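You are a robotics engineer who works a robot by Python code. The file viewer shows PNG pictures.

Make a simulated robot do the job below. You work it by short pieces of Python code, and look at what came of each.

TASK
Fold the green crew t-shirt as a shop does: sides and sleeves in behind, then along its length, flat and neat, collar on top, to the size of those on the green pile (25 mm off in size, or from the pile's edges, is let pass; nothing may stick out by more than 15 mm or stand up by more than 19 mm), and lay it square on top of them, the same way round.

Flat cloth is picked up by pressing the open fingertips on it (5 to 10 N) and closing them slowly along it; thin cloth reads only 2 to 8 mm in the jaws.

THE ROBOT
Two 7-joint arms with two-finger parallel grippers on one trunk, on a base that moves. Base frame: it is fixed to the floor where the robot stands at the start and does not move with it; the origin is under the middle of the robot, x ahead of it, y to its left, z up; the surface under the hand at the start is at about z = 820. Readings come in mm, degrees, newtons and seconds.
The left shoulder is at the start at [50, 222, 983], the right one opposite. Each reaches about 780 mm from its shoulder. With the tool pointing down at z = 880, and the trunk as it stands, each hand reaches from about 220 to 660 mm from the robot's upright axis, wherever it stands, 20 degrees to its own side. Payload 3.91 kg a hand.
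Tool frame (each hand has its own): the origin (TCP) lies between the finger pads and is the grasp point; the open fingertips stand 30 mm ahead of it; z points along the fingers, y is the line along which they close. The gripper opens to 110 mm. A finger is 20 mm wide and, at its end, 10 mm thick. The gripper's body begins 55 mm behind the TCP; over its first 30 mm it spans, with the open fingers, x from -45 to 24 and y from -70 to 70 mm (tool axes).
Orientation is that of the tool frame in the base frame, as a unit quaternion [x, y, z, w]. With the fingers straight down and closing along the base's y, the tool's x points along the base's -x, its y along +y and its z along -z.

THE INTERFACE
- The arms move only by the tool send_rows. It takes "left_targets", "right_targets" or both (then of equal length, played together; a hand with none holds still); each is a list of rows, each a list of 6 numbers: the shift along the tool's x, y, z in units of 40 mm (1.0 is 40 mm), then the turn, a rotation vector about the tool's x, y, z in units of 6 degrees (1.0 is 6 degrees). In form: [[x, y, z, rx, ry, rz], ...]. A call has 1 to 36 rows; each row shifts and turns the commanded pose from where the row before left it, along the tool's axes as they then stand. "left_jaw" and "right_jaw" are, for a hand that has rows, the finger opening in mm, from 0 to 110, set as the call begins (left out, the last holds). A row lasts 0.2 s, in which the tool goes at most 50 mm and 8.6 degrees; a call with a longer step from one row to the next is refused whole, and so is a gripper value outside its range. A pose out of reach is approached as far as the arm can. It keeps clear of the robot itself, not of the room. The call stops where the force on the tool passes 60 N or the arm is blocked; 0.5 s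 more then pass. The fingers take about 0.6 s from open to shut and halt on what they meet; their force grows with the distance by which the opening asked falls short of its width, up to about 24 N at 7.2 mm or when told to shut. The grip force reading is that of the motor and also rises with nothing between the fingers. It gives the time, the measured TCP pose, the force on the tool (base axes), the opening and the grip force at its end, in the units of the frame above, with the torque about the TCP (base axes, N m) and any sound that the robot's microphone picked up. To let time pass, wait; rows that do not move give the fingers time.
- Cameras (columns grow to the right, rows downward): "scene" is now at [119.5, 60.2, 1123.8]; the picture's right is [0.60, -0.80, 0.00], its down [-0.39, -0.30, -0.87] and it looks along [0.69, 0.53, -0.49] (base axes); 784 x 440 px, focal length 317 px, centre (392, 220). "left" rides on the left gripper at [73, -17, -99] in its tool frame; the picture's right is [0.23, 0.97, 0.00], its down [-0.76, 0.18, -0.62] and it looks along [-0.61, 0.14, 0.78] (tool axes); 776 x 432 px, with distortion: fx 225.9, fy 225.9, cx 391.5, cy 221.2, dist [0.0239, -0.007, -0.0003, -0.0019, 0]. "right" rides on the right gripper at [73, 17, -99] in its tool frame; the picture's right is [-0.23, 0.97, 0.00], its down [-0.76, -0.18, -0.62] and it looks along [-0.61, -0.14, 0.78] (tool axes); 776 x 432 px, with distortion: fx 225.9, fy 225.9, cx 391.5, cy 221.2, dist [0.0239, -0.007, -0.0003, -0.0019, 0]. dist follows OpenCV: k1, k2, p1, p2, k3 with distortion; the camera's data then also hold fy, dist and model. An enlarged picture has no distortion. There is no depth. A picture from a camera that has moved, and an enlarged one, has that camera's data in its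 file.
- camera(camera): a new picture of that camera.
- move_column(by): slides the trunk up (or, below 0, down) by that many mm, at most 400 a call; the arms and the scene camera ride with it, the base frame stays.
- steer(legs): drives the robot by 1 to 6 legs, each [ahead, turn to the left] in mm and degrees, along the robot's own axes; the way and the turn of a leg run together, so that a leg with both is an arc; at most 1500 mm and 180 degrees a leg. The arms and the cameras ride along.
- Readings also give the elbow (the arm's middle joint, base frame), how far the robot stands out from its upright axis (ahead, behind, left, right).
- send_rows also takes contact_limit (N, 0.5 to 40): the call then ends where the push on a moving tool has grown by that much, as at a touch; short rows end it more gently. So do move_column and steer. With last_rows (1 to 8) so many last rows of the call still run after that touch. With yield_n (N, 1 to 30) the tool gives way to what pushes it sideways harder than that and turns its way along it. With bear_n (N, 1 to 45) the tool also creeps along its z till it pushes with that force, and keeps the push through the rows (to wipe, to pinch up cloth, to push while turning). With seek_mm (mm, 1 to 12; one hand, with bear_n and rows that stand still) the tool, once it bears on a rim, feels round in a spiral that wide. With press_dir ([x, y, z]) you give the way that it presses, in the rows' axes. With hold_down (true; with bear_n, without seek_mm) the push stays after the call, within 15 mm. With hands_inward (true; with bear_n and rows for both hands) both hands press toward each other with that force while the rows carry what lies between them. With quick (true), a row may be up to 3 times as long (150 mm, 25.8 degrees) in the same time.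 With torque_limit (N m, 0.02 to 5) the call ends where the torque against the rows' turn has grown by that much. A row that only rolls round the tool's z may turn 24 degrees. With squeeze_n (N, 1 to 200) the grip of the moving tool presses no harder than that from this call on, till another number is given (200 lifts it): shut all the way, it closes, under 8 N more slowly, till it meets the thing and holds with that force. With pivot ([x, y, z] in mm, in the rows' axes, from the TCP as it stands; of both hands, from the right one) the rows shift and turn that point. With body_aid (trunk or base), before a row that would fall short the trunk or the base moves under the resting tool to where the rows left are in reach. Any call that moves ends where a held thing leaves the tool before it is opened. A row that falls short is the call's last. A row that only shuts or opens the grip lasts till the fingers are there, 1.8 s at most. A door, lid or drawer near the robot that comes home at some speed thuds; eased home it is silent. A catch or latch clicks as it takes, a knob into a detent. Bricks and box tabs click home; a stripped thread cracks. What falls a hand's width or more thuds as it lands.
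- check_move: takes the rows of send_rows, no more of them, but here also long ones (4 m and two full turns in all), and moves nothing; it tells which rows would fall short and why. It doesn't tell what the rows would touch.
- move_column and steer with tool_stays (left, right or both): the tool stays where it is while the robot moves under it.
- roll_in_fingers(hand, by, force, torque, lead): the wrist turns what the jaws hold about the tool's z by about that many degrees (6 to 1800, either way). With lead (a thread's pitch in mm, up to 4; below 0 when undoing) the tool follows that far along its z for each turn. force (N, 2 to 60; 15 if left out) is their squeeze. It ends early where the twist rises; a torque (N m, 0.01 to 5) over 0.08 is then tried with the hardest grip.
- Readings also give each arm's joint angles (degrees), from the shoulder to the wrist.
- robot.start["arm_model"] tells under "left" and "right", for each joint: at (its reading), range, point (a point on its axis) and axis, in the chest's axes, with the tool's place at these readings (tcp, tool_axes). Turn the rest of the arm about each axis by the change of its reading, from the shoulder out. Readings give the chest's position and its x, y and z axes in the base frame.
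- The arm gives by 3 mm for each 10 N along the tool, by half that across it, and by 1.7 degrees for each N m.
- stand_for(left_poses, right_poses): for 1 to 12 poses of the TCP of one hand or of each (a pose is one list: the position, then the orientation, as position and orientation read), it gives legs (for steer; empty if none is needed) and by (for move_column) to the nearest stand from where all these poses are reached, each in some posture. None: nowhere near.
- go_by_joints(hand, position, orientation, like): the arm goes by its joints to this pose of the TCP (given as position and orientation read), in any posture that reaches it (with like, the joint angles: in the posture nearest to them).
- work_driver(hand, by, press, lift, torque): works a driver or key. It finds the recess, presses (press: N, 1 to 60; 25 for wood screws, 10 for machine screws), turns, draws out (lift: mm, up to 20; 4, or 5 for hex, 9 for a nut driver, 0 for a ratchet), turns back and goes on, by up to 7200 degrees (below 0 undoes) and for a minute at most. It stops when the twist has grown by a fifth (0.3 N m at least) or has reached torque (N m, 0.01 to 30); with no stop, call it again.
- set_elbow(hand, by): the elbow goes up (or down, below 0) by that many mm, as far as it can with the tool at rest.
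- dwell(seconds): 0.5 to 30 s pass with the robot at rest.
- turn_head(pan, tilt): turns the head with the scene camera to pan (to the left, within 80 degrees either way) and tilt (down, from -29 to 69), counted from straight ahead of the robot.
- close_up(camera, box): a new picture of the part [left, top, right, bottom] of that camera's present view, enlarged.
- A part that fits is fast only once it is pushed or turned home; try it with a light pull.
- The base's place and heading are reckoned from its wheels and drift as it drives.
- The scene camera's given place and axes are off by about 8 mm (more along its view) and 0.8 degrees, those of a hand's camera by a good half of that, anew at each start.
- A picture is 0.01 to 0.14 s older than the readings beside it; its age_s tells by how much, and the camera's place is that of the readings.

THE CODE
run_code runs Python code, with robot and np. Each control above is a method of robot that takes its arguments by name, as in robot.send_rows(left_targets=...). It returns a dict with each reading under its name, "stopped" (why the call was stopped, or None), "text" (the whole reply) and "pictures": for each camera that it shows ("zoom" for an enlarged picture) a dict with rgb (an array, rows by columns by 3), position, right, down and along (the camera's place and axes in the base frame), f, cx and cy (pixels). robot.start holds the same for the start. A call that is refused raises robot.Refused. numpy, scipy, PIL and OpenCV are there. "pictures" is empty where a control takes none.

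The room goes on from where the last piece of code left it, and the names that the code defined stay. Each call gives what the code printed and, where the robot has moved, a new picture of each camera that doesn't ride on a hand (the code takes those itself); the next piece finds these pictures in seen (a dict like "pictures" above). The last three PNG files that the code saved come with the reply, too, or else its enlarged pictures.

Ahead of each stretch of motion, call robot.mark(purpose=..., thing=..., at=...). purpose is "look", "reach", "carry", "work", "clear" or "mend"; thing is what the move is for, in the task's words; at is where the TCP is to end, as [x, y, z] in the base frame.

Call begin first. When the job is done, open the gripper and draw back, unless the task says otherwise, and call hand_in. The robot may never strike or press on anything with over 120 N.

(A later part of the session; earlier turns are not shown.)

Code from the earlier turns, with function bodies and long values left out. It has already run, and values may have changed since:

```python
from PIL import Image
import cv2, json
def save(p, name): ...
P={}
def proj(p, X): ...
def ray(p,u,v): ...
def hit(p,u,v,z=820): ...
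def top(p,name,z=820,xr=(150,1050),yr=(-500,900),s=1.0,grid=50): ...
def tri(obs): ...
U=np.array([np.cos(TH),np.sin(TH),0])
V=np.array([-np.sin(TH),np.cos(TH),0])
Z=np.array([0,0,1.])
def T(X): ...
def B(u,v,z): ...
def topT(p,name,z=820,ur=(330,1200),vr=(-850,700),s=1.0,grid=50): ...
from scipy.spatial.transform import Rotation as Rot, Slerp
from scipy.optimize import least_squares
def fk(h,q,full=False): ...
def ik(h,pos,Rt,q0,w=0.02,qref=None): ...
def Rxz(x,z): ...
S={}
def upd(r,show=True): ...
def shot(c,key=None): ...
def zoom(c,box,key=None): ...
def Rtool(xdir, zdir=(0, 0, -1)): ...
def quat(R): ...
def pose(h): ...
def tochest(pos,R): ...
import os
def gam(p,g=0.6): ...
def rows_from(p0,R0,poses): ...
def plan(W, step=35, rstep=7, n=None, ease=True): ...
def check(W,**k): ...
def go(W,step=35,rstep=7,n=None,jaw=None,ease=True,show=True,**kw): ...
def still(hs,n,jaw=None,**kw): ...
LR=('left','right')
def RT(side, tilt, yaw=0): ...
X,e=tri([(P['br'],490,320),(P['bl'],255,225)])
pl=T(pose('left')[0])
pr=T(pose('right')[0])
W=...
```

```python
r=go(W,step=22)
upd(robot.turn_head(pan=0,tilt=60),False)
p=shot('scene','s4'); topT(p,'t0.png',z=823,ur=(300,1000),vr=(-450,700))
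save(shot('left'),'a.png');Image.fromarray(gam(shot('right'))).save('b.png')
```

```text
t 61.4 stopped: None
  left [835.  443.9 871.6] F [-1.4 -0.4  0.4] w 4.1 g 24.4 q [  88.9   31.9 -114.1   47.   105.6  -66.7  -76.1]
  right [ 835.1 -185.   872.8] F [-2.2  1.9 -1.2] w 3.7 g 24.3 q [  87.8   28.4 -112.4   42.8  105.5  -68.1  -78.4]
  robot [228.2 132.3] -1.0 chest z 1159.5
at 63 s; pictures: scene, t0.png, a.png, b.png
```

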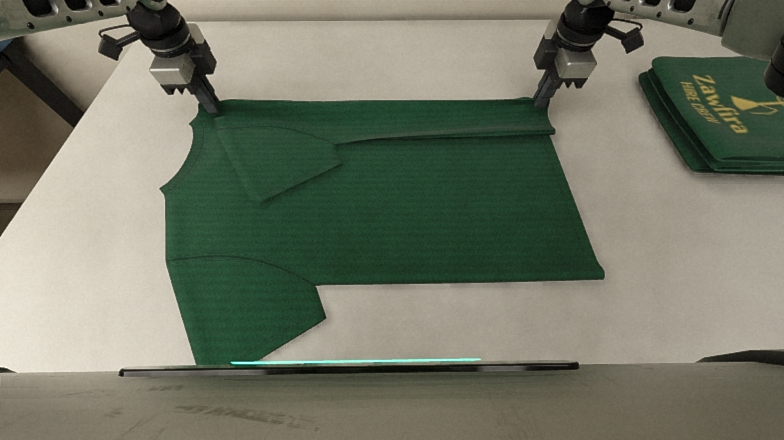

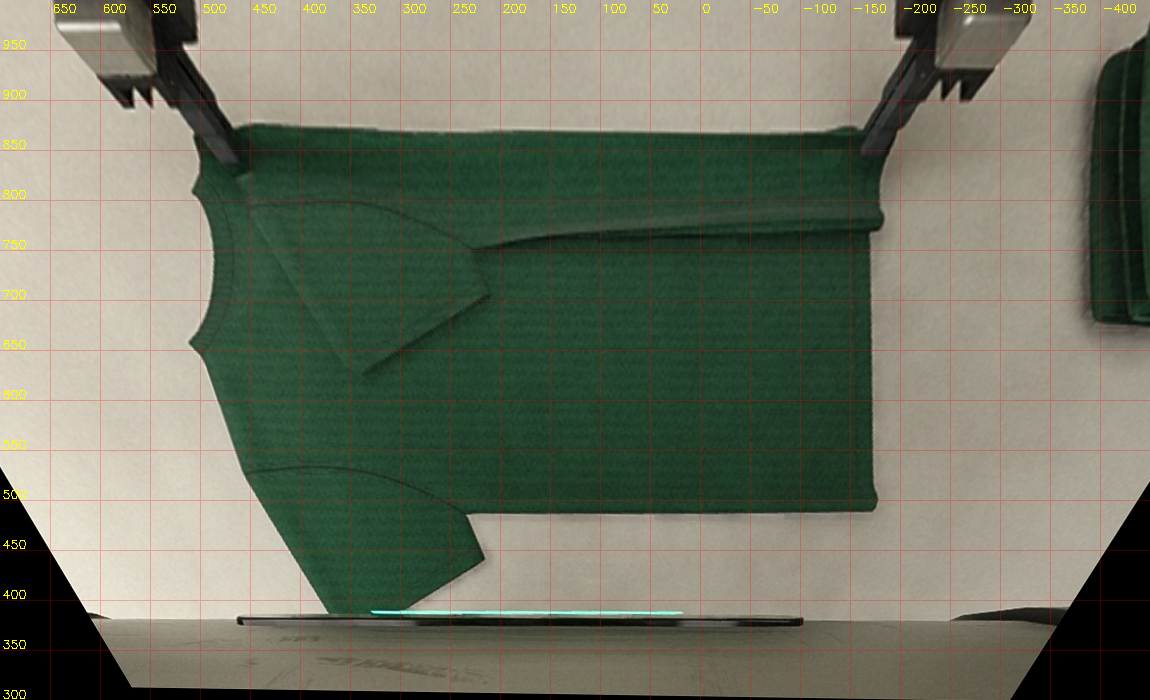

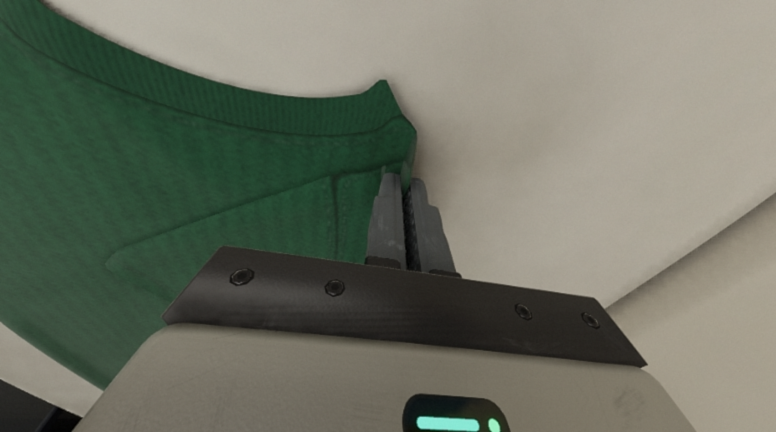

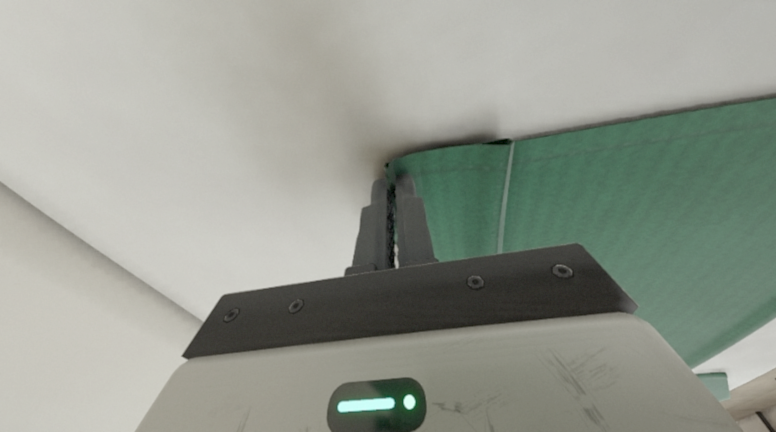

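```python
W={'left':[(B(846,443,859),RT('left',4))],'right':[(B(846,-184,859),RT('right',4))]}
go(W,step=8,show=False)
robot.mark(purpose='clear',thing='green crew t-shirt',at=B(830,443,950).tolist())
still(LR,3,jaw=44)
W={'left':[(B(853,443,880),RT('left',6)),(B(835,443,945),RT('left',6))],'right':[(B(853,-184,880),RT('right',6)),(B(835,-184,945),RT('right',6))]}
go(W,step=20)
p=shot('scene','s5'); topT(p,'t0.png',z=823,ur=(300,1000),vr=(-450,700))
save(shot('left','l5'),'a.png');Image.fromarray(gam(shot('right','r5'))).save('b.png')
```

```text
t 65.9 stopped: None
  left [846.5 443.2 857.7] F [-1.2 -0.8  2.3] w 44.1 g 0.0 q [  85.2   26.4 -112.5   35.9  107.   -68.4  -81.3]
  right [ 845.8 -183.8  859.2] F [-1.5  2.5  0.3] w 43.7 g 0.1 q [  84.4   23.1 -111.    32.1  106.4  -69.2  -82.7]
  robot [228.2 132.3] -1.0 chest z 1159.5
t 67.7 stopped: None
  left [835.1 444.1 945.8] F [ 1.7 -2.  -0.5] w 44.2 g 0.0 q [  98.2   34.7 -114.9   52.9  106.4  -72.7  -73.9]
  right [ 835.5 -183.9  945.3] F [-2.5  1.3 -1.9] w 43.7 g 0.1 q [  96.6   31.3 -112.9   49.2  105.8  -73.8  -75.4]
  robot [228.2 132.3] -1.0 chest z 1159.3
at 68 s; pictures: scene, t0.png, a.png, b.png
```

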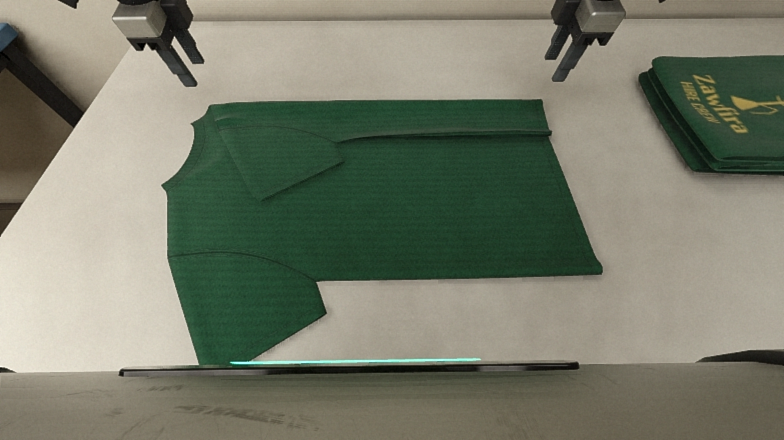

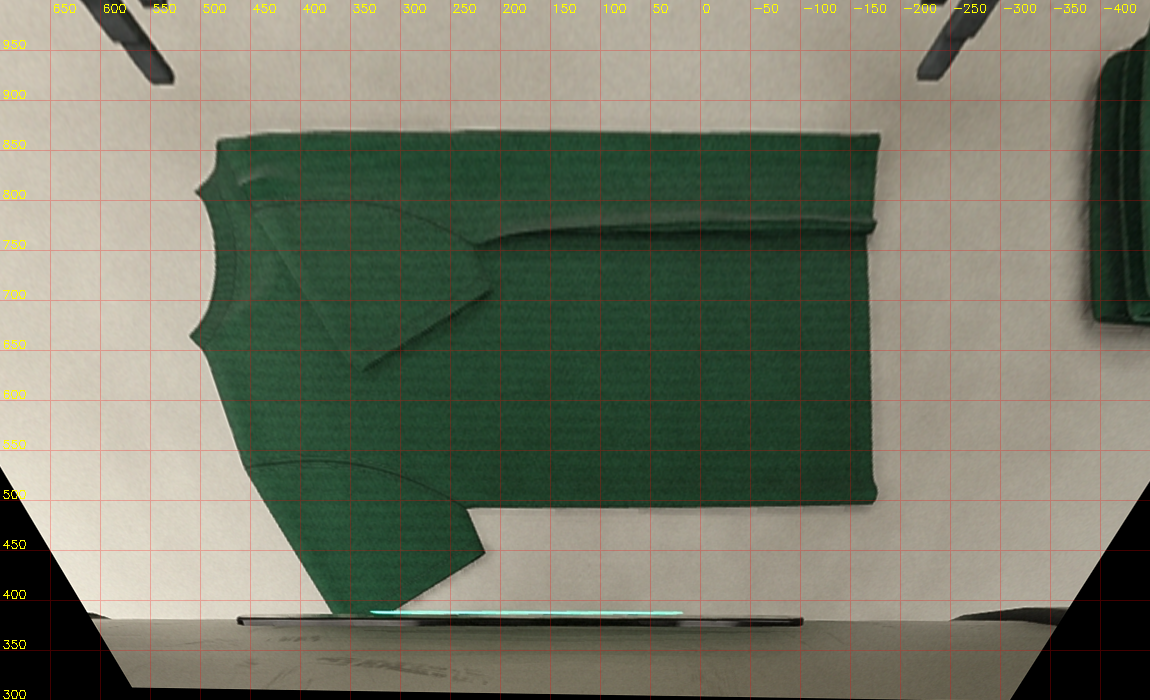

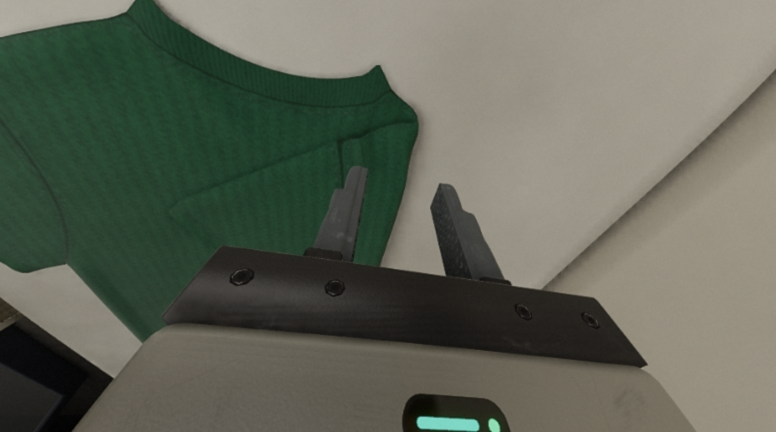

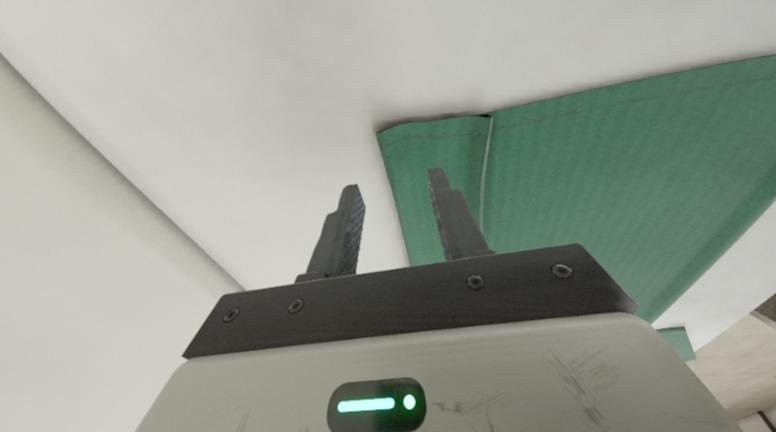

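```python
Image.fromarray(gam(zoom('right',[360,80,520,200],'z1'),0.8)).save('a.png')
Image.fromarray(gam(zoom('scene',[440,85,580,165],'z2'))).save('b.png')
Image.fromarray(gam(zoom('scene',[150,85,400,225],'z3'))).save('c.png')
```

```text
at 68 s; pictures: a.png, b.png, c.png
```

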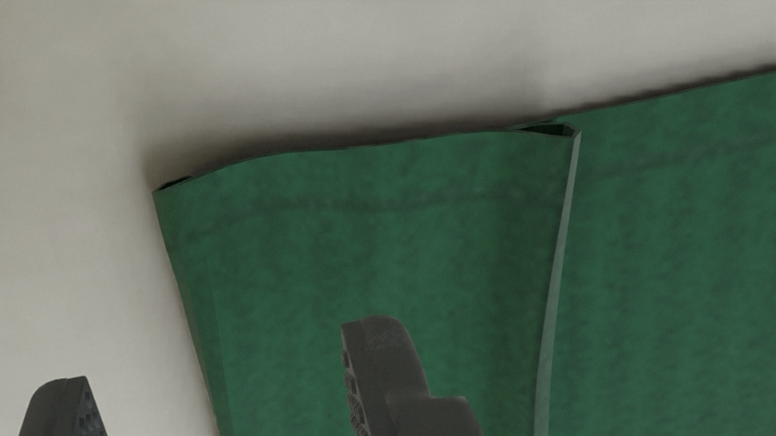

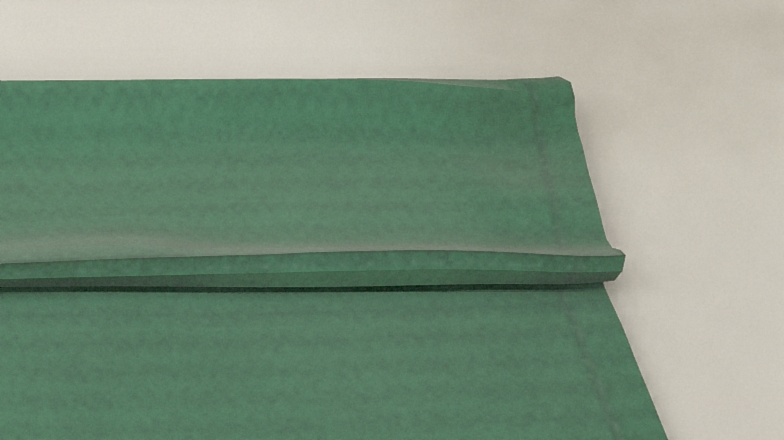

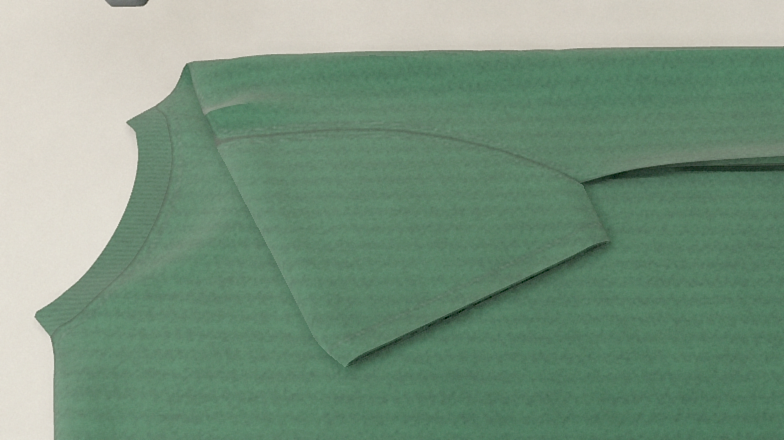

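```python
def tips(h):
    p,R=pose(h);w=S[h+'_width']/2
    return [p+R@np.array([x,s*(w+d),30]) for s in(-1,1) for d in (0,10) for x in(-10,10)]
def overlay(p,pts,name,g=0.6):
    im=np.ascontiguousarray(gam(p,g))
    for i,X in enumerate(pts):
        uv=proj(p,X)
        if np.all(np.isfinite(uv)):
            cv2.circle(im,(int(uv[0]),int(uv[1])),2,(255,0,0),-1);cv2.putText(im,str(i),(int(uv[0])+3,int(uv[1])-3),0,0.4,(255,255,0),1)
    if name: Image.fromarray(im).save(name)
    return im
a=overlay(zoom('scene',[130,35,260,108],'cs_l'),tips('left'),None)
b=overlay(zoom('scene',[510,35,640,108],'cs_r'),tips('right'),None)
Image.fromarray(np.vstack([a,b])).save('a.png')
a=overlay(zoom('left',[325,145,475,229],'cl'),tips('left'),None)
b=overlay(zoom('right',[320,145,470,229],'cr'),tips('right'),None)
Image.fromarray(np.vstack([a,b])).save('b.png')
TIPS={h:tips(h) for h in LR}
```

```text
at 68 s; pictures: a.png, b.png
```

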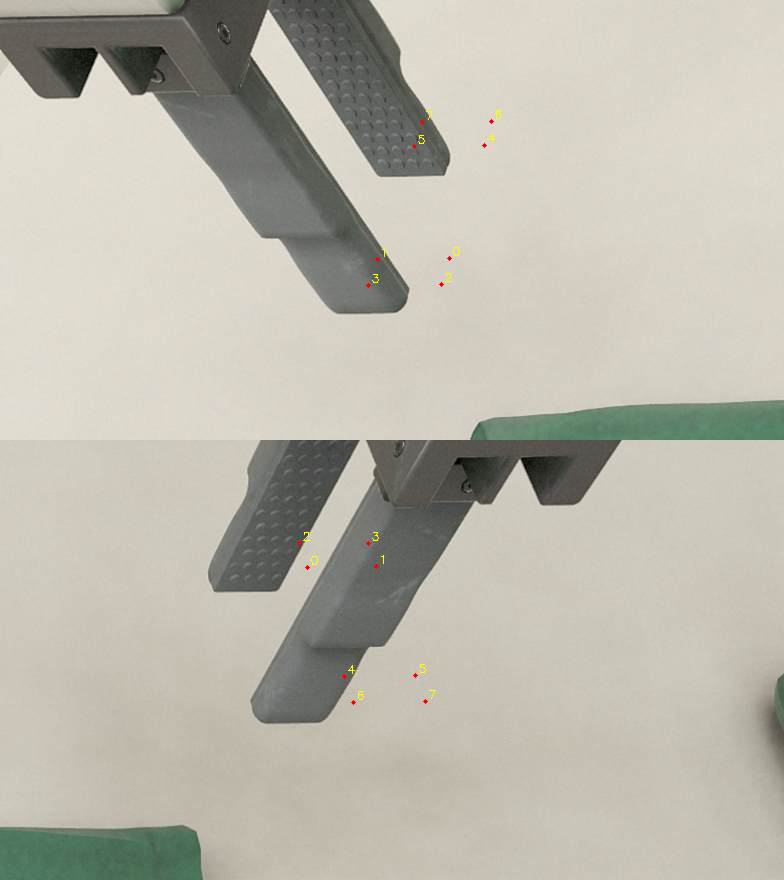

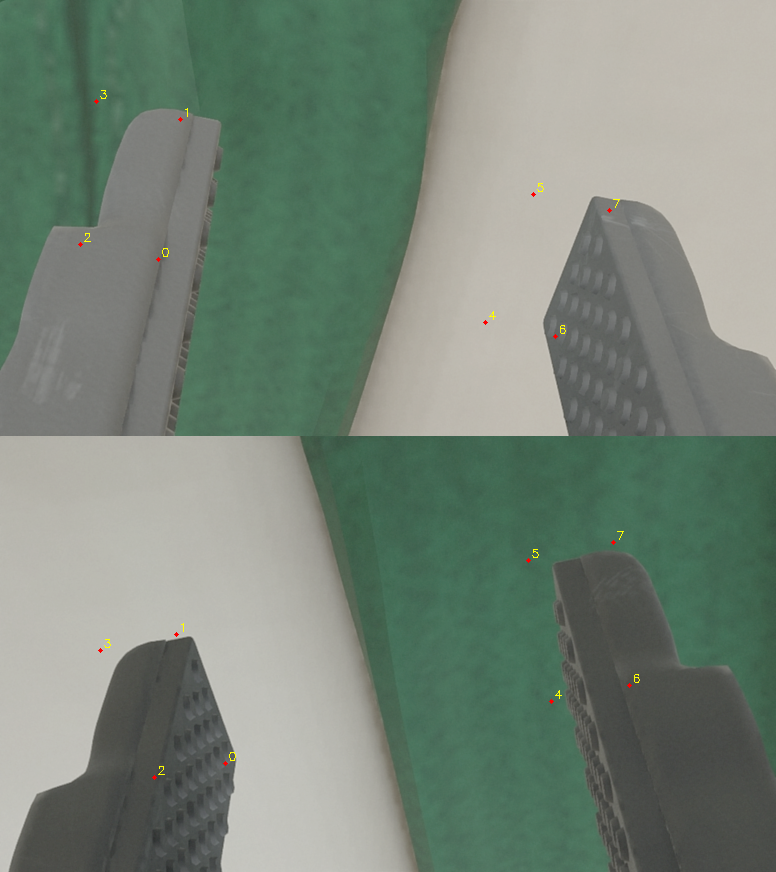

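```python
CAL={'scene':np.zeros(6),'left':np.zeros(6),'right':np.zeros(6)}
def corr(p,c):
    M=np.stack([p['right'],p['down'],p['along']],1).astype(float)
    M2=M@Rot.from_rotvec(np.radians(c[3:])).as_matrix()
    q=dict(p);q['position']=np.asarray(p['position'])+M@c[:3];q['right'],q['down'],q['along']=M2.T
    return q
known=[('scene','cs_l',(379,176),TIPS['left'][5]),('scene','cs_l',(446,175),TIPS['left'][4]),('scene','cs_l',(334,314),TIPS['left'][3]),('scene','cs_l',(404,313),TIPS['left'][2]),
('scene','cs_r',(214,151),TIPS['right'][0]),('scene','cs_r',(280,151),TIPS['right'][1]),('scene','cs_r',(258,283),TIPS['right'][6]),('scene','cs_r',(326,283),TIPS['right'][7]),
('left','cl',(222,122),TIPS['left'][1]),('left','cl',(594,196),TIPS['left'][5]),('left','cl',(543,325),TIPS['left'][4]),
('right','cr',(192,200),TIPS['right'][1]),('right','cr',(235,322),TIPS['right'][0]),('right','cr',(554,128),TIPS['right'][5])]
feat=[([('scene','z3',(127,122)),('left','l5',(379,65))],824),([('scene','z3',(346,366)),('left','l5',(170,211))],828),([('scene','s5',(316,281)),('left','l5',(67,264))],824),
([('scene','z2',(570,80)),('right','z1',(153,191))],828),([('scene','z2',(625,253)),('right','z1',(580,131))],None),
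([('scene','s2',(217,209)),('left','l2',(493,101))],824),([('scene','s2',(241,168)),('left','l2',(652,143))],824),([('scene','s2',(222,256)),('left','l2',(320,138))],824),([('scene','s2',(255,343)),('left','l2',(149,207))],824),
([('scene','s2',(565,268)),('right','r2',(534,62)),('right','r1',(267,145))],824),([('scene','s2',(498,133)),('right','r2',(13,184)),('right','r1',(338,267))],824),
([('scene','scene',(600,288)),('left','left',(172,186)),('right','right',(415,192)),('scene','s1',(348,231))],824),([('scene','scene',(216,288)),('left','left',(435,51))],824),([('scene','scene',(329,250)),('left','left',(375,153)),('right','right',(684,36))],824),([('scene','scene',(247,192)),('left','left',(521,206))],824),
([('scene','pz',(696,198)),('left','pzl',(17,182))],None),([('scene','pz',(420,170)),('left','pzl',(366,279))],None),([('scene','pz',(516,133)),('left','pzl',(318,337))],None)]
X0=[hit(P[o[0][1]],*o[0][2],z or 850) for o,z in feat]
def res(x):
    C={k:x[6*i:6*i+6] for i,k in enumerate(CAL)}; r=[]
    for k in C:
        s=1 if k=='scene' else 0.55
        r+=list(C[k]/(np.array([7,7,10,.7,.7,.7])*s))
    for c,k,uv,X in known:
        p=corr(P[k],C[c]); d=np.linalg.norm(X-p['position'])
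        r+=list((proj(p,X)-uv)/p['f']*d/1.0)
    for j,(o,z) in enumerate(feat):
        X=x[18+3*j:21+3*j]
        for c,k,uv in o:
            p=corr(P[k],C[c]); d=np.linalg.norm(X-p['position'])
            r+=list((proj(p,X)-uv)/p['f']*d/2.0)
        if z: r.append((X[2]-z)/2.5)
    return np.array(r)
s=least_squares(res,np.r_[np.zeros(18),np.ravel(X0)],loss='soft_l1')
for i,k in enumerate(CAL): CAL[k]=s.x[6*i:6*i+6]; print(k,np.round(CAL[k],2).tolist())
print(s.fun[18:])
for j in range(len(feat)): print(j,T(s.x[18+3*j:21+3*j]))
def shot(c,key=None):
    p=corr(robot.camera(camera=c)['pictures'][c],CAL[c])
    if key: P[key]=p
    return p
def zoom(c,box,key=None):
    p=corr(robot.close_up(camera=c,box=[int(b) for b in box])['pictures']['zoom'],CAL[c])
    if key: P[key]=p
    return p
p=shot('scene','s5c'); topT(p,'t0.png',z=824,ur=(300,1000),vr=(-450,700));
```

```text
scene [9.43, 3.8, -13.45, 0.41, 0.61, 0.49]
left [-5.68, -0.8, 3.16, -0.15, -0.52, 0.7]
right [-2.68, -0.49, -1.36, -0.22, 0.4, -0.34]
[-0.3  0.7  0.4  0.6 -0.3 -0.1  0.5 -0.2  0.3  0.5  0.4  0.2 -0.  -0.1  0.3 -0.4  1.3 -0.4 -0.1 -0.8 -0.2 -0.5  0.1 -0.2  0.5  0.6 -1.3 -0.   0.1 -0.6 -0.4
 -0.1 -0.5 -0.2 -0.1 -0.1  0.2 -0.6 -0.2  0.   0.   0.2 -0.5 -1.4 -0.   0.1 -1.9  2.1  0.7  0.5 -0.3  0.6 -0.4  0.1  0.1  0.4 -0.3 -1.   0.4  0.2  1.  -1.1
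 -0.2 -0.1 -0.   0.3 -0.3  0.2 -0.3 -0.2 -0.1 -0.3  0.  -0.4  0.2 -0.   0.1 -0.  -0.5 -0.  -0.1  0.3  0.  -0.6  0.9 -0.3 -0.6  0.3 -0.3  0.5 -0.3 -0.4 -0.
 -0.5 -0.5 -0.1 -0.4 -0.2 -0.1 -0.4  0.7 -0.4 -0.3  0.3  0.2 -0.4 -1.5 -0.9 -0.  -0.5  0.4 -0.3  0.1 -0.3  0.1 -0.1  0.2 -0.6  0.1 -0.3  0.  -0.   0.  -0. ]
0 [818.6 497.  822.6]
1 [628.3 326.4 826.6]
2 [490.1 223.1 822.9]
3 [ 859.1 -200.5  833.3]
4 [ 761.7 -193.3  840.7]
5 [706.8 491.9 823.2]
6 [862.4 489.4 821.2]
7 [573.8 434.1 823.2]
8 [402.  323.3 823.3]
9 [ 529.8 -207.4  822.8]
10 [1019.4 -213.5  823.3]
11 [ 526.7 -207.9  822.8]
12 [402.4 322.6 823. ]
13 [532.5 204.4 820.2]
14 [704.1 487.  823.4]
15 [ 651.5 -744.1  873.2]
16 [ 781.6 -631.5  874.2]
17 [ 860.5 -787.3  859.5]
at 68 s; pictures: t0.png
```

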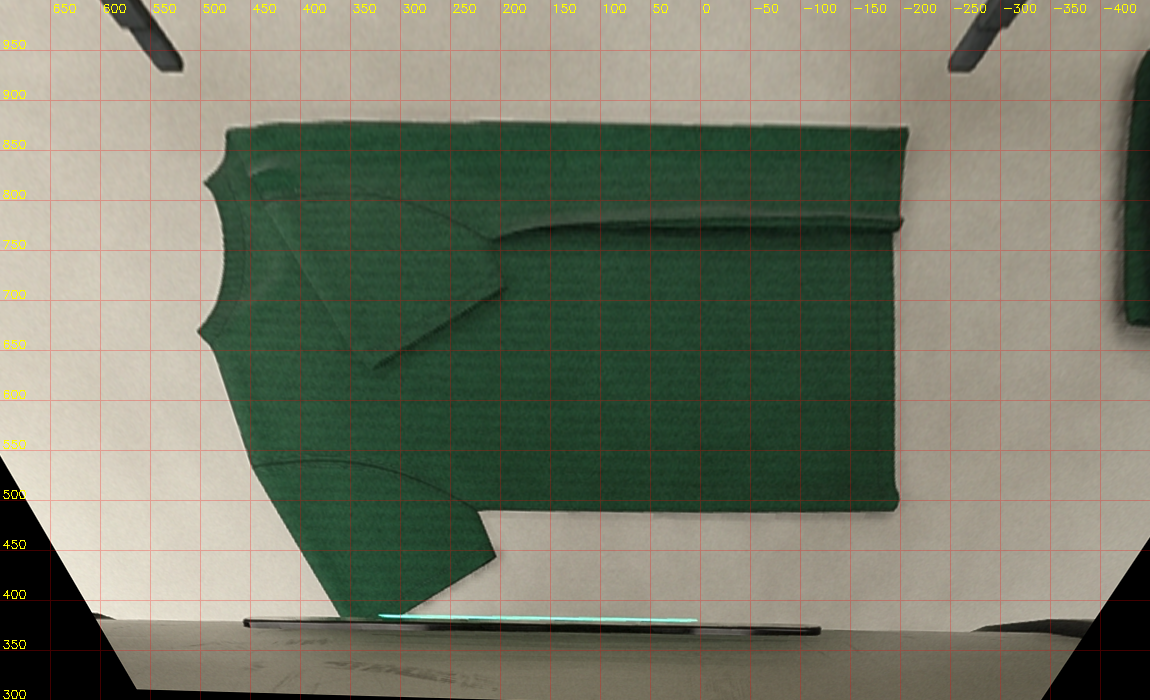

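```python
for k,c in [('pz','scene'),('pz2','scene'),('pzl','left')]: P[k+'c']=corr(P[k],CAL[c])
p=zoom('scene',[620,45,784,185],'pz3'); save(p,'a.png')
ims=[]
for k in ('pzc','pz2c','pz3'):
    topT(P[k],'t.png',z=868,ur=(600,1000),vr=(-820,-370),s=1.3); ims.append(np.array(Image.open('t.png')))
os.remove('t.png'); Image.fromarray(np.hstack(ims)).save('b.png')
for n,o in [('lamp',[('pzc',420,170),('pz2c',495,183),('pzlc',366,279)]),('collar',[('pzc',516,133),('pz2c',622,135),('pzlc',318,337)]),('NL',[('pzc',258,290),('pz2c',297,326),('pzlc',466,125)]),('botNL',[('pzc',245,352),('pz2c',241,368),('pzlc',532,87)]),('FR',[('pzc',435,104),('pz2c',520,73),('pzlc',405,385)]),('FL',[('pzc',64,158),('pz2c',80,76)])]:
    X,e=tri([(P[k],u,v) for k,u,v in o]);print(n,T(X),e)
```

```text
lamp [ 783.7 -630.9  874. ] [2.2 4.  2.1]
collar [ 861.2 -786.4  859.7] [1.2 2.2 1.1]
NL [ 663.5 -430.1  867.1] [0.3 0.9 0.6]
botNL [ 670.1 -426.2  829.5] [1.1 2.  0.9]
FR [ 919.2 -752.1  873.4] [2.4 4.5 2.1]
FL [ 940.5 -445.9  866.3] [0.8 0.8]
at 68 s; pictures: a.png, b.png
```

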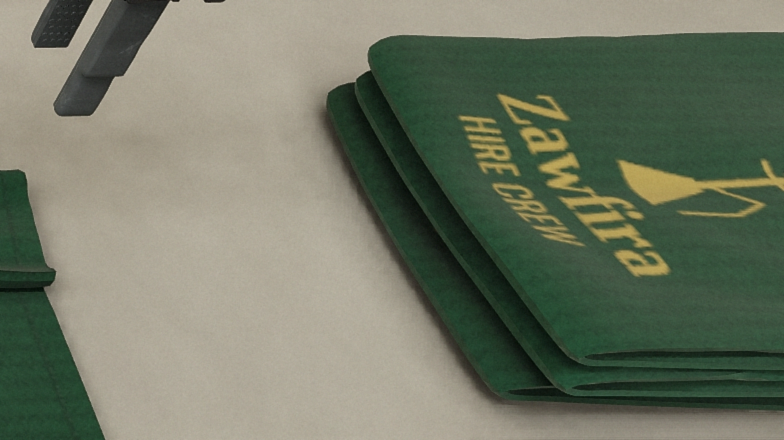

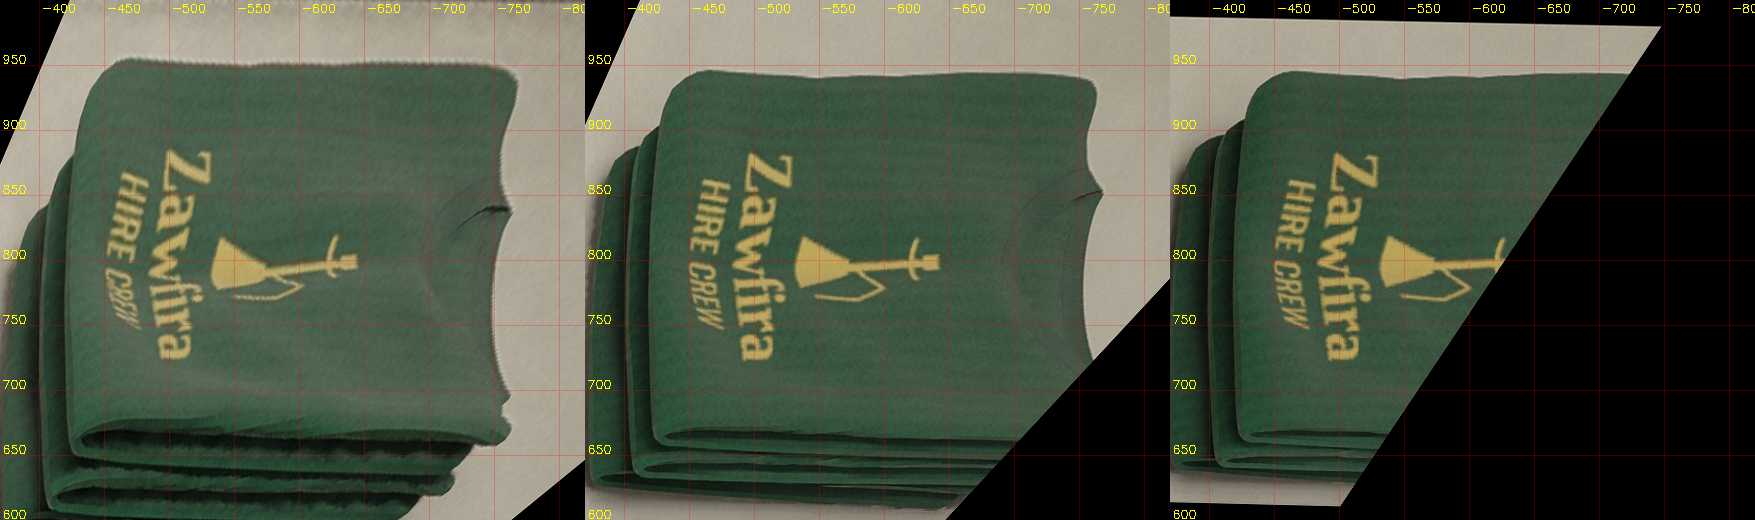

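```python
def RY(side,yaw,tilt=0):
    # camera outside; closing axis turned by yaw (deg, to the left) from +u; tilt>0 leans fingers along that axis
    y=np.radians(yaw);t=np.radians(tilt);s=1 if side=='left' else -1
    n=np.array([np.cos(y),np.sin(y),0])
    return Rtool((-s*n[1],s*n[0],0),n*np.sin(t)+np.array([0,0,-np.cos(t)]))
W={'left':[(B(600,400,950),RY('left',15)),(B(420,332,925),RY('left',30)),(B(406,327,853),RY('left',31))],
   'right':[(B(660,-180,950),RY('right',0)),(B(530,-178,925),RY('right',0)),(B(521,-178,853),RY('right',0))]}
check(W)
for u0,cz in [(228,1160),(228,1230),(180,1160),(180,1200)]:
    for pos,R in [((406,327,853),RY('left',31)),((590,335,1010),RY('left',0)),((775,336,860),RY('left',-31))]:
        A=np.stack([U,V,Z],1)
        q,e=ik('left',np.array(pos)-[u0,132,cz],A.T@R,[80,50,-90,90,90,-80,-60]); print(u0,cz,pos,q,round(e,1),fk('left',q,True)[2][3])
```

```text
17 rows
left hand would fall short: row 11, 12, 13, 14, 15 (row 11: joint 4 at its end (1 is at the shoulder); short by 8.0 mm and 0.0 degrees; the last pose is in reach with the trunk moved by -300.0 mm; with body_aid the robot looks for a place from which the rows are in reach)
228 1160 (406, 327, 853) [  75.1   57.4 -115.   144.    60.4  -77.    32.5] 34.8 [217.5 463.3 -53.2]
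228 1160 (590, 335, 1010) [104.7  56.1 -98.6 122.9  98.9 -88.7 -23.9] 0.0 [227.2 458.2  43.5]
228 1160 (775, 336, 860) [ 77.2  31.1 -89.4  67.4  82.1 -80.3 -84. ] 0.0 [308.7 358.6 -58.6]
228 1230 (406, 327, 853) [ 29.9  61.8 -85.2 142.1  34.4 -83.1  23.6] 0.0 [ 130.2  475.2 -136.2]
228 1230 (590, 335, 1010) [ 90.3  56.3 -96.7 123.1  86.6 -84.5 -23. ] 0.0 [231.5 458.9  -1.3]
228 1230 (775, 336, 860) [ 67.2  27.  -83.9  59.2  74.6 -75.9 -87.9] 0.0 [ 303.6  339.5 -104.6]
180 1160 (406, 327, 853) [  66.6   61.8 -100.4  144.    59.   -81.7   26.5] 4.8 [193.5 475.3 -66. ]
180 1160 (590, 335, 1010) [103.8  51.1 -99.1 111.5  98.6 -88.4 -30.4] 0.0 [247.3 441.4  45.1]
180 1160 (775, 336, 860) [ 76.7  20.2 -84.9  45.   80.8 -81.5 -96. ] 0.0 [329.  306.1 -64.3]
180 1200 (406, 327, 853) [ 48.   61.3 -89.7 140.1  48.8 -82.7  22.5] 0.0 [ 169.3  473.7 -107.2]
180 1200 (590, 335, 1010) [ 96.5  51.4 -97.9 112.   92.7 -85.9 -29.8] 0.0 [250.1 442.5  19.9]
180 1200 (775, 336, 860) [ 71.7  17.  -80.9  38.8  76.2 -78.6 -99.2] 0.0 [326.6 290.5 -88.4]
at 68 s; pictures: scene
```

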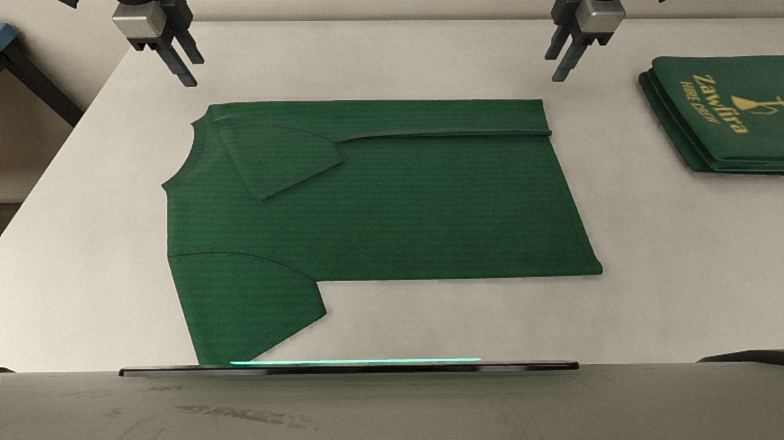

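```python
robot.mark(purpose='reach',thing='green crew t-shirt: near sleeve and hem corner',at=B(406,327,853).tolist())
upd(robot.steer(legs=[[-58,0]]),False)
upd(robot.move_column(by=42))
W={'left':[(B(600,400,975),RY('left',12)),(B(440,340,935),RY('left',28)),(B(412,330,895),RY('left',31))],
   'right':[(B(660,-180,975),RY('right',0)),(B(545,-178,935),RY('right',0)),(B(524,-178,895),RY('right',0))]}
check({'left':W['left']+[(B(406,327,851),RY('left',31))],'right':W['right']+[(B(521,-178,851),RY('right',0))]})
```

```text
t 70.1 stopped: None
  left [776.5 444.9 987.2] F [-0.7 -0.2 -1.4] w 44.2 g 0.1 q [  98.    34.6 -114.9   52.5  106.5  -72.7  -74.1]
  right [ 776.7 -183.2  986.9] F [-1.5  0.3 -1.7] w 43.7 g 0.1 q [  96.2   31.3 -112.2   48.9  105.3  -74.   -75.5]
  robot [169.5 130.4] -0.9 chest z 1202.0
15 rows
every row is in reach
at 70 s; pictures: scene
```

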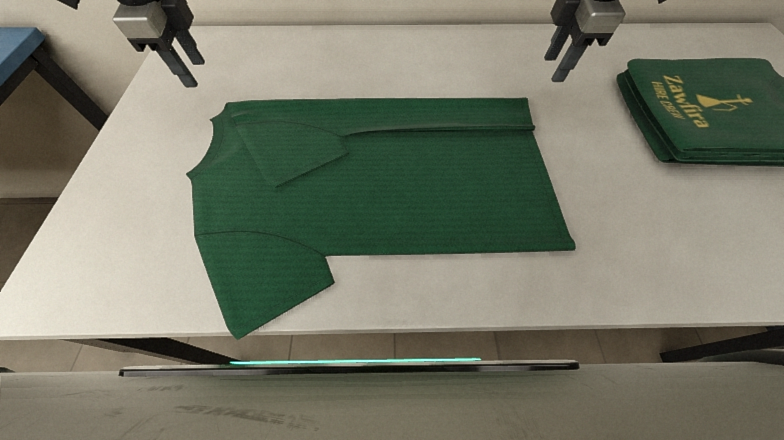

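```python
p=shot('scene','s6'); topT(p,'t0.png',z=824,ur=(300,1000),vr=(-450,700))
go(W,step=36,jaw=42)
topT(shot('left','l6'),'t1.png',z=824,ur=(320,560),vr=(200,440),s=2.5,grid=20)
topT(shot('right','r6'),'t2.png',z=824,ur=(420,660),vr=(-280,-40),s=2.5,grid=20)
Image.fromarray(np.hstack([np.array(Image.open('t1.png')),np.array(Image.open('t2.png'))])).save('b.png')
os.remove('t1.png');os.remove('t2.png')
```

```text
t 73.9 stopped: None
  left [412.7 328.9 895.6] F [-0.6  2.   1. ] w 41.2 g 0.1 q [  91.3   58.6 -125.   143.3   61.7  -70.2   31.3]
  right [ 524.4 -178.5  895.7] F [-0.9  2.1  0.1] w 43.7 g 0.1 q [  97.8   68.2 -123.2  117.2   80.1  -65.8  -40.5]
  robot [169.5 130.4] -0.9 chest z 1200.8
at 74 s; pictures: scene, t0.png, b.png
```

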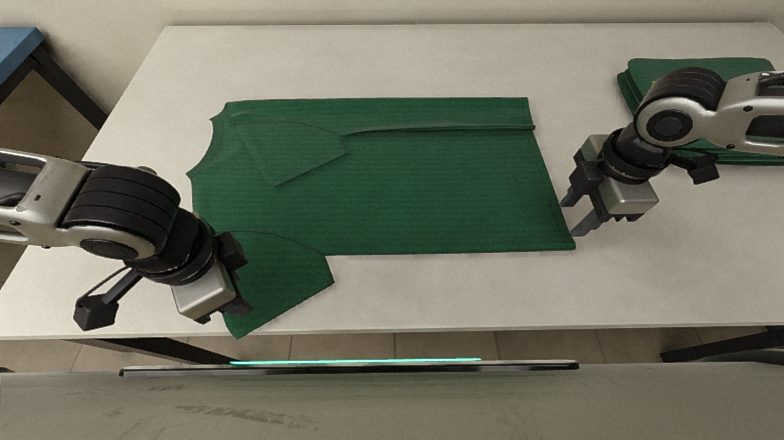

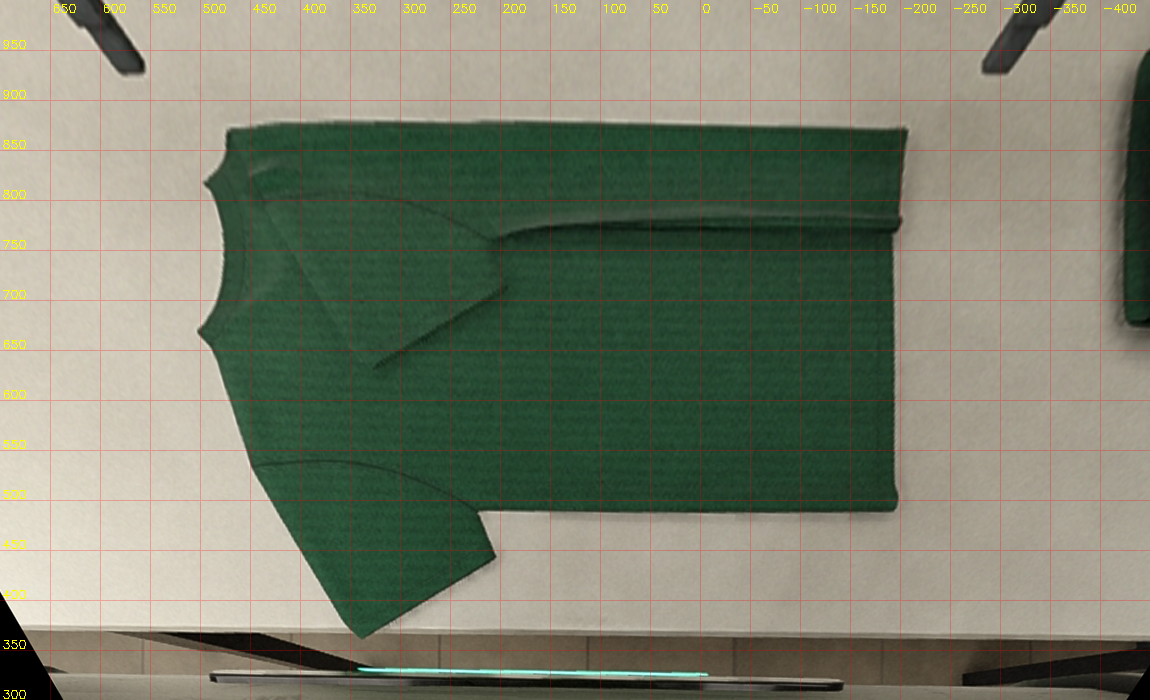

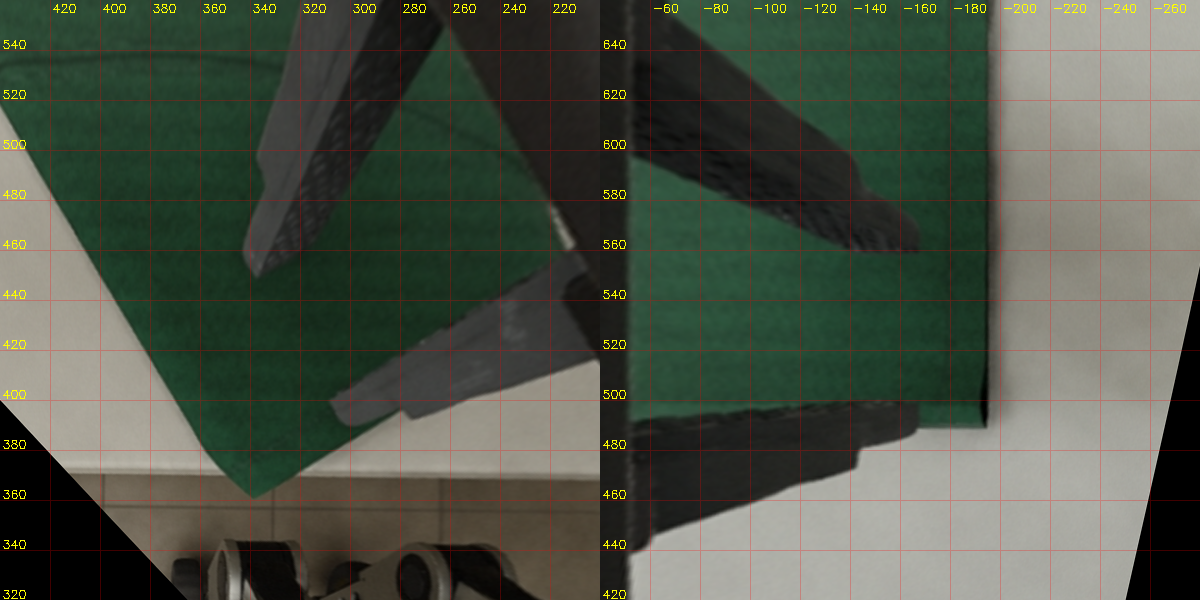

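```python
go({'left':[(B(408,326,861),RY('left',31))],'right':[(B(524,-176,861),RY('right',0))]},step=14,show=False)
still(LR,6,bear_n=8)
r=still(LR,8,jaw=0,bear_n=8,squeeze_n=7)
p=shot('scene','s7'); topT(p,'t0.png',z=824,ur=(300,1000),vr=(-450,700))
Image.fromarray(gam(zoom('left',[290,100,520,260]))).save('a.png');Image.fromarray(gam(zoom('right',[280,100,510,260]))).save('b.png')
```

```text
t 76.9 stopped: None
  left [407.8 326.1 853.7] F [-2.3  0.5  2.1] w 41.2 g 0.1 q [  80.9   56.5 -124.1  138.5   53.5  -68.    32.9]
  right [ 524.4 -175.6  852.5] F [-1.3  1.8  7.9] w 40.9 g 0.3 q [  91.    64.8 -124.2  113.    76.   -59.1  -38.9]
  robot [169.5 130.4] -0.9 chest z 1201.6
t 81.4 stopped: None
  left [407.7 325.7 852.6] F [-1.7 -0.8  7.9] w 5.5 g 5.0 q [  80.4   56.3 -123.9  138.4   53.   -68.2   33.2]
  right [ 524.8 -175.3  852.6] F [-0.8  3.   7.8] w 6.0 g 4.7 q [  90.8   64.7 -124.   113.1   75.7  -59.2  -38.9]
  robot [169.5 130.4] -0.9 chest z 1201.6
at 81 s; pictures: scene, t0.png, a.png, b.png
```

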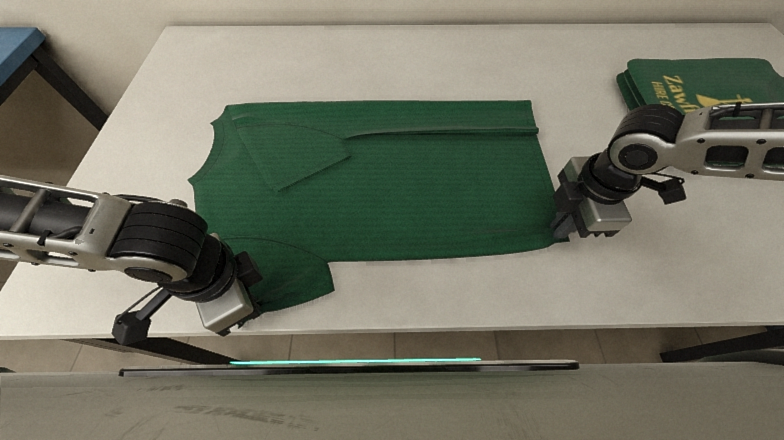

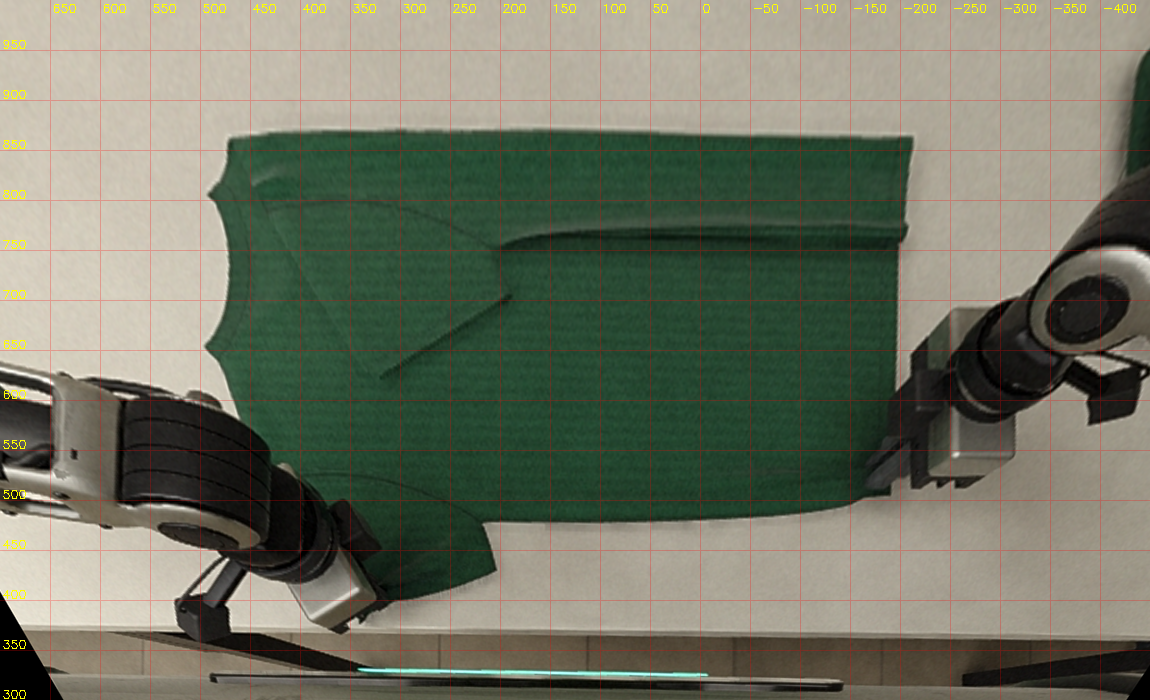

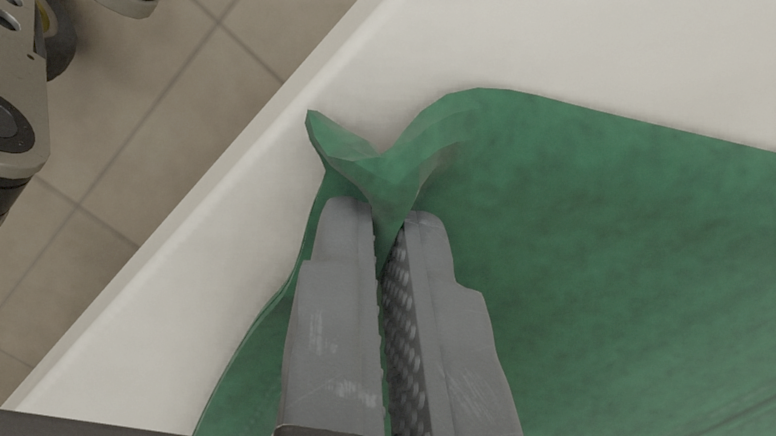

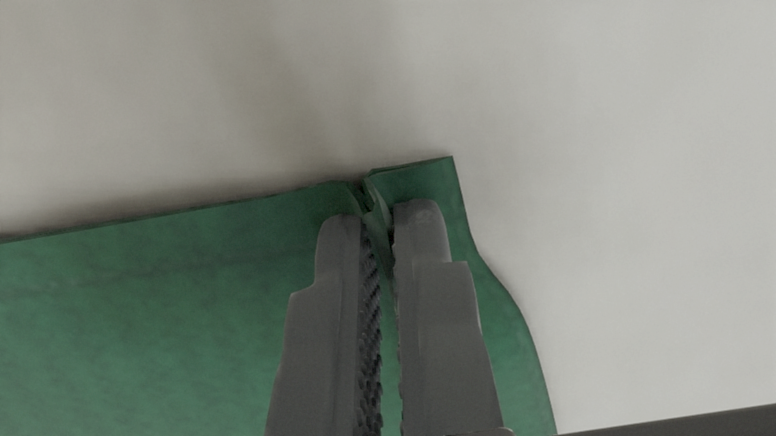

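```python
def tipw(tip,R): return (B(*tip)-30*R[:,2],R)
WL=[];WR=[]
for ph in (12,35,65,95,125,150,168,180):
    f=ph/180;a=np.radians(ph)
    rl=183+(175-183)*f; rr=66+(55-66)*f
    WL.append(tipw((591-rl*np.cos(a),326+7*f,825+0.88*rl*np.sin(a)+17*f),RY('left',31-62*f,0)))
    WR.append(tipw((591-rr*np.cos(a),-175.5-2*f,825+0.92*rr*np.sin(a)+15*f),RY('right',0,-25*f)))
W={'left':WL,'right':WR}
check(W,step=24)
robot.mark(purpose='work',thing='green crew t-shirt: fold the second side and sleeve in',at=WL[-1][0].tolist())
go(W,step=24,jaw=0,squeeze_n=200)
p=shot('scene','s8'); topT(p,'t0.png',z=828,ur=(400,1000),vr=(-350,650),s=1.3)
Image.fromarray(gam(shot('left'))).save('a.png');Image.fromarray(gam(shot('right'))).save('b.png')
```

```text
24 rows
every row is in reach
t 86.7 stopped: None
  left [766.4 332.9 868.2] F [-0.1 -0.7  1.8] w 5.0 g 3.1 q [  80.    18.8 -104.    41.7   96.9  -71.2  -97.2]
  right [ 658.1 -178.2  862.4] F [-0.4  1.3  1. ] w 3.1 g 24.0 q [  81.    29.  -113.3   45.5  110.5  -89.4  -76.9]
  robot [169.5 130.4] -0.9 chest z 1201.9
at 87 s; pictures: scene, t0.png, a.png, b.png
```

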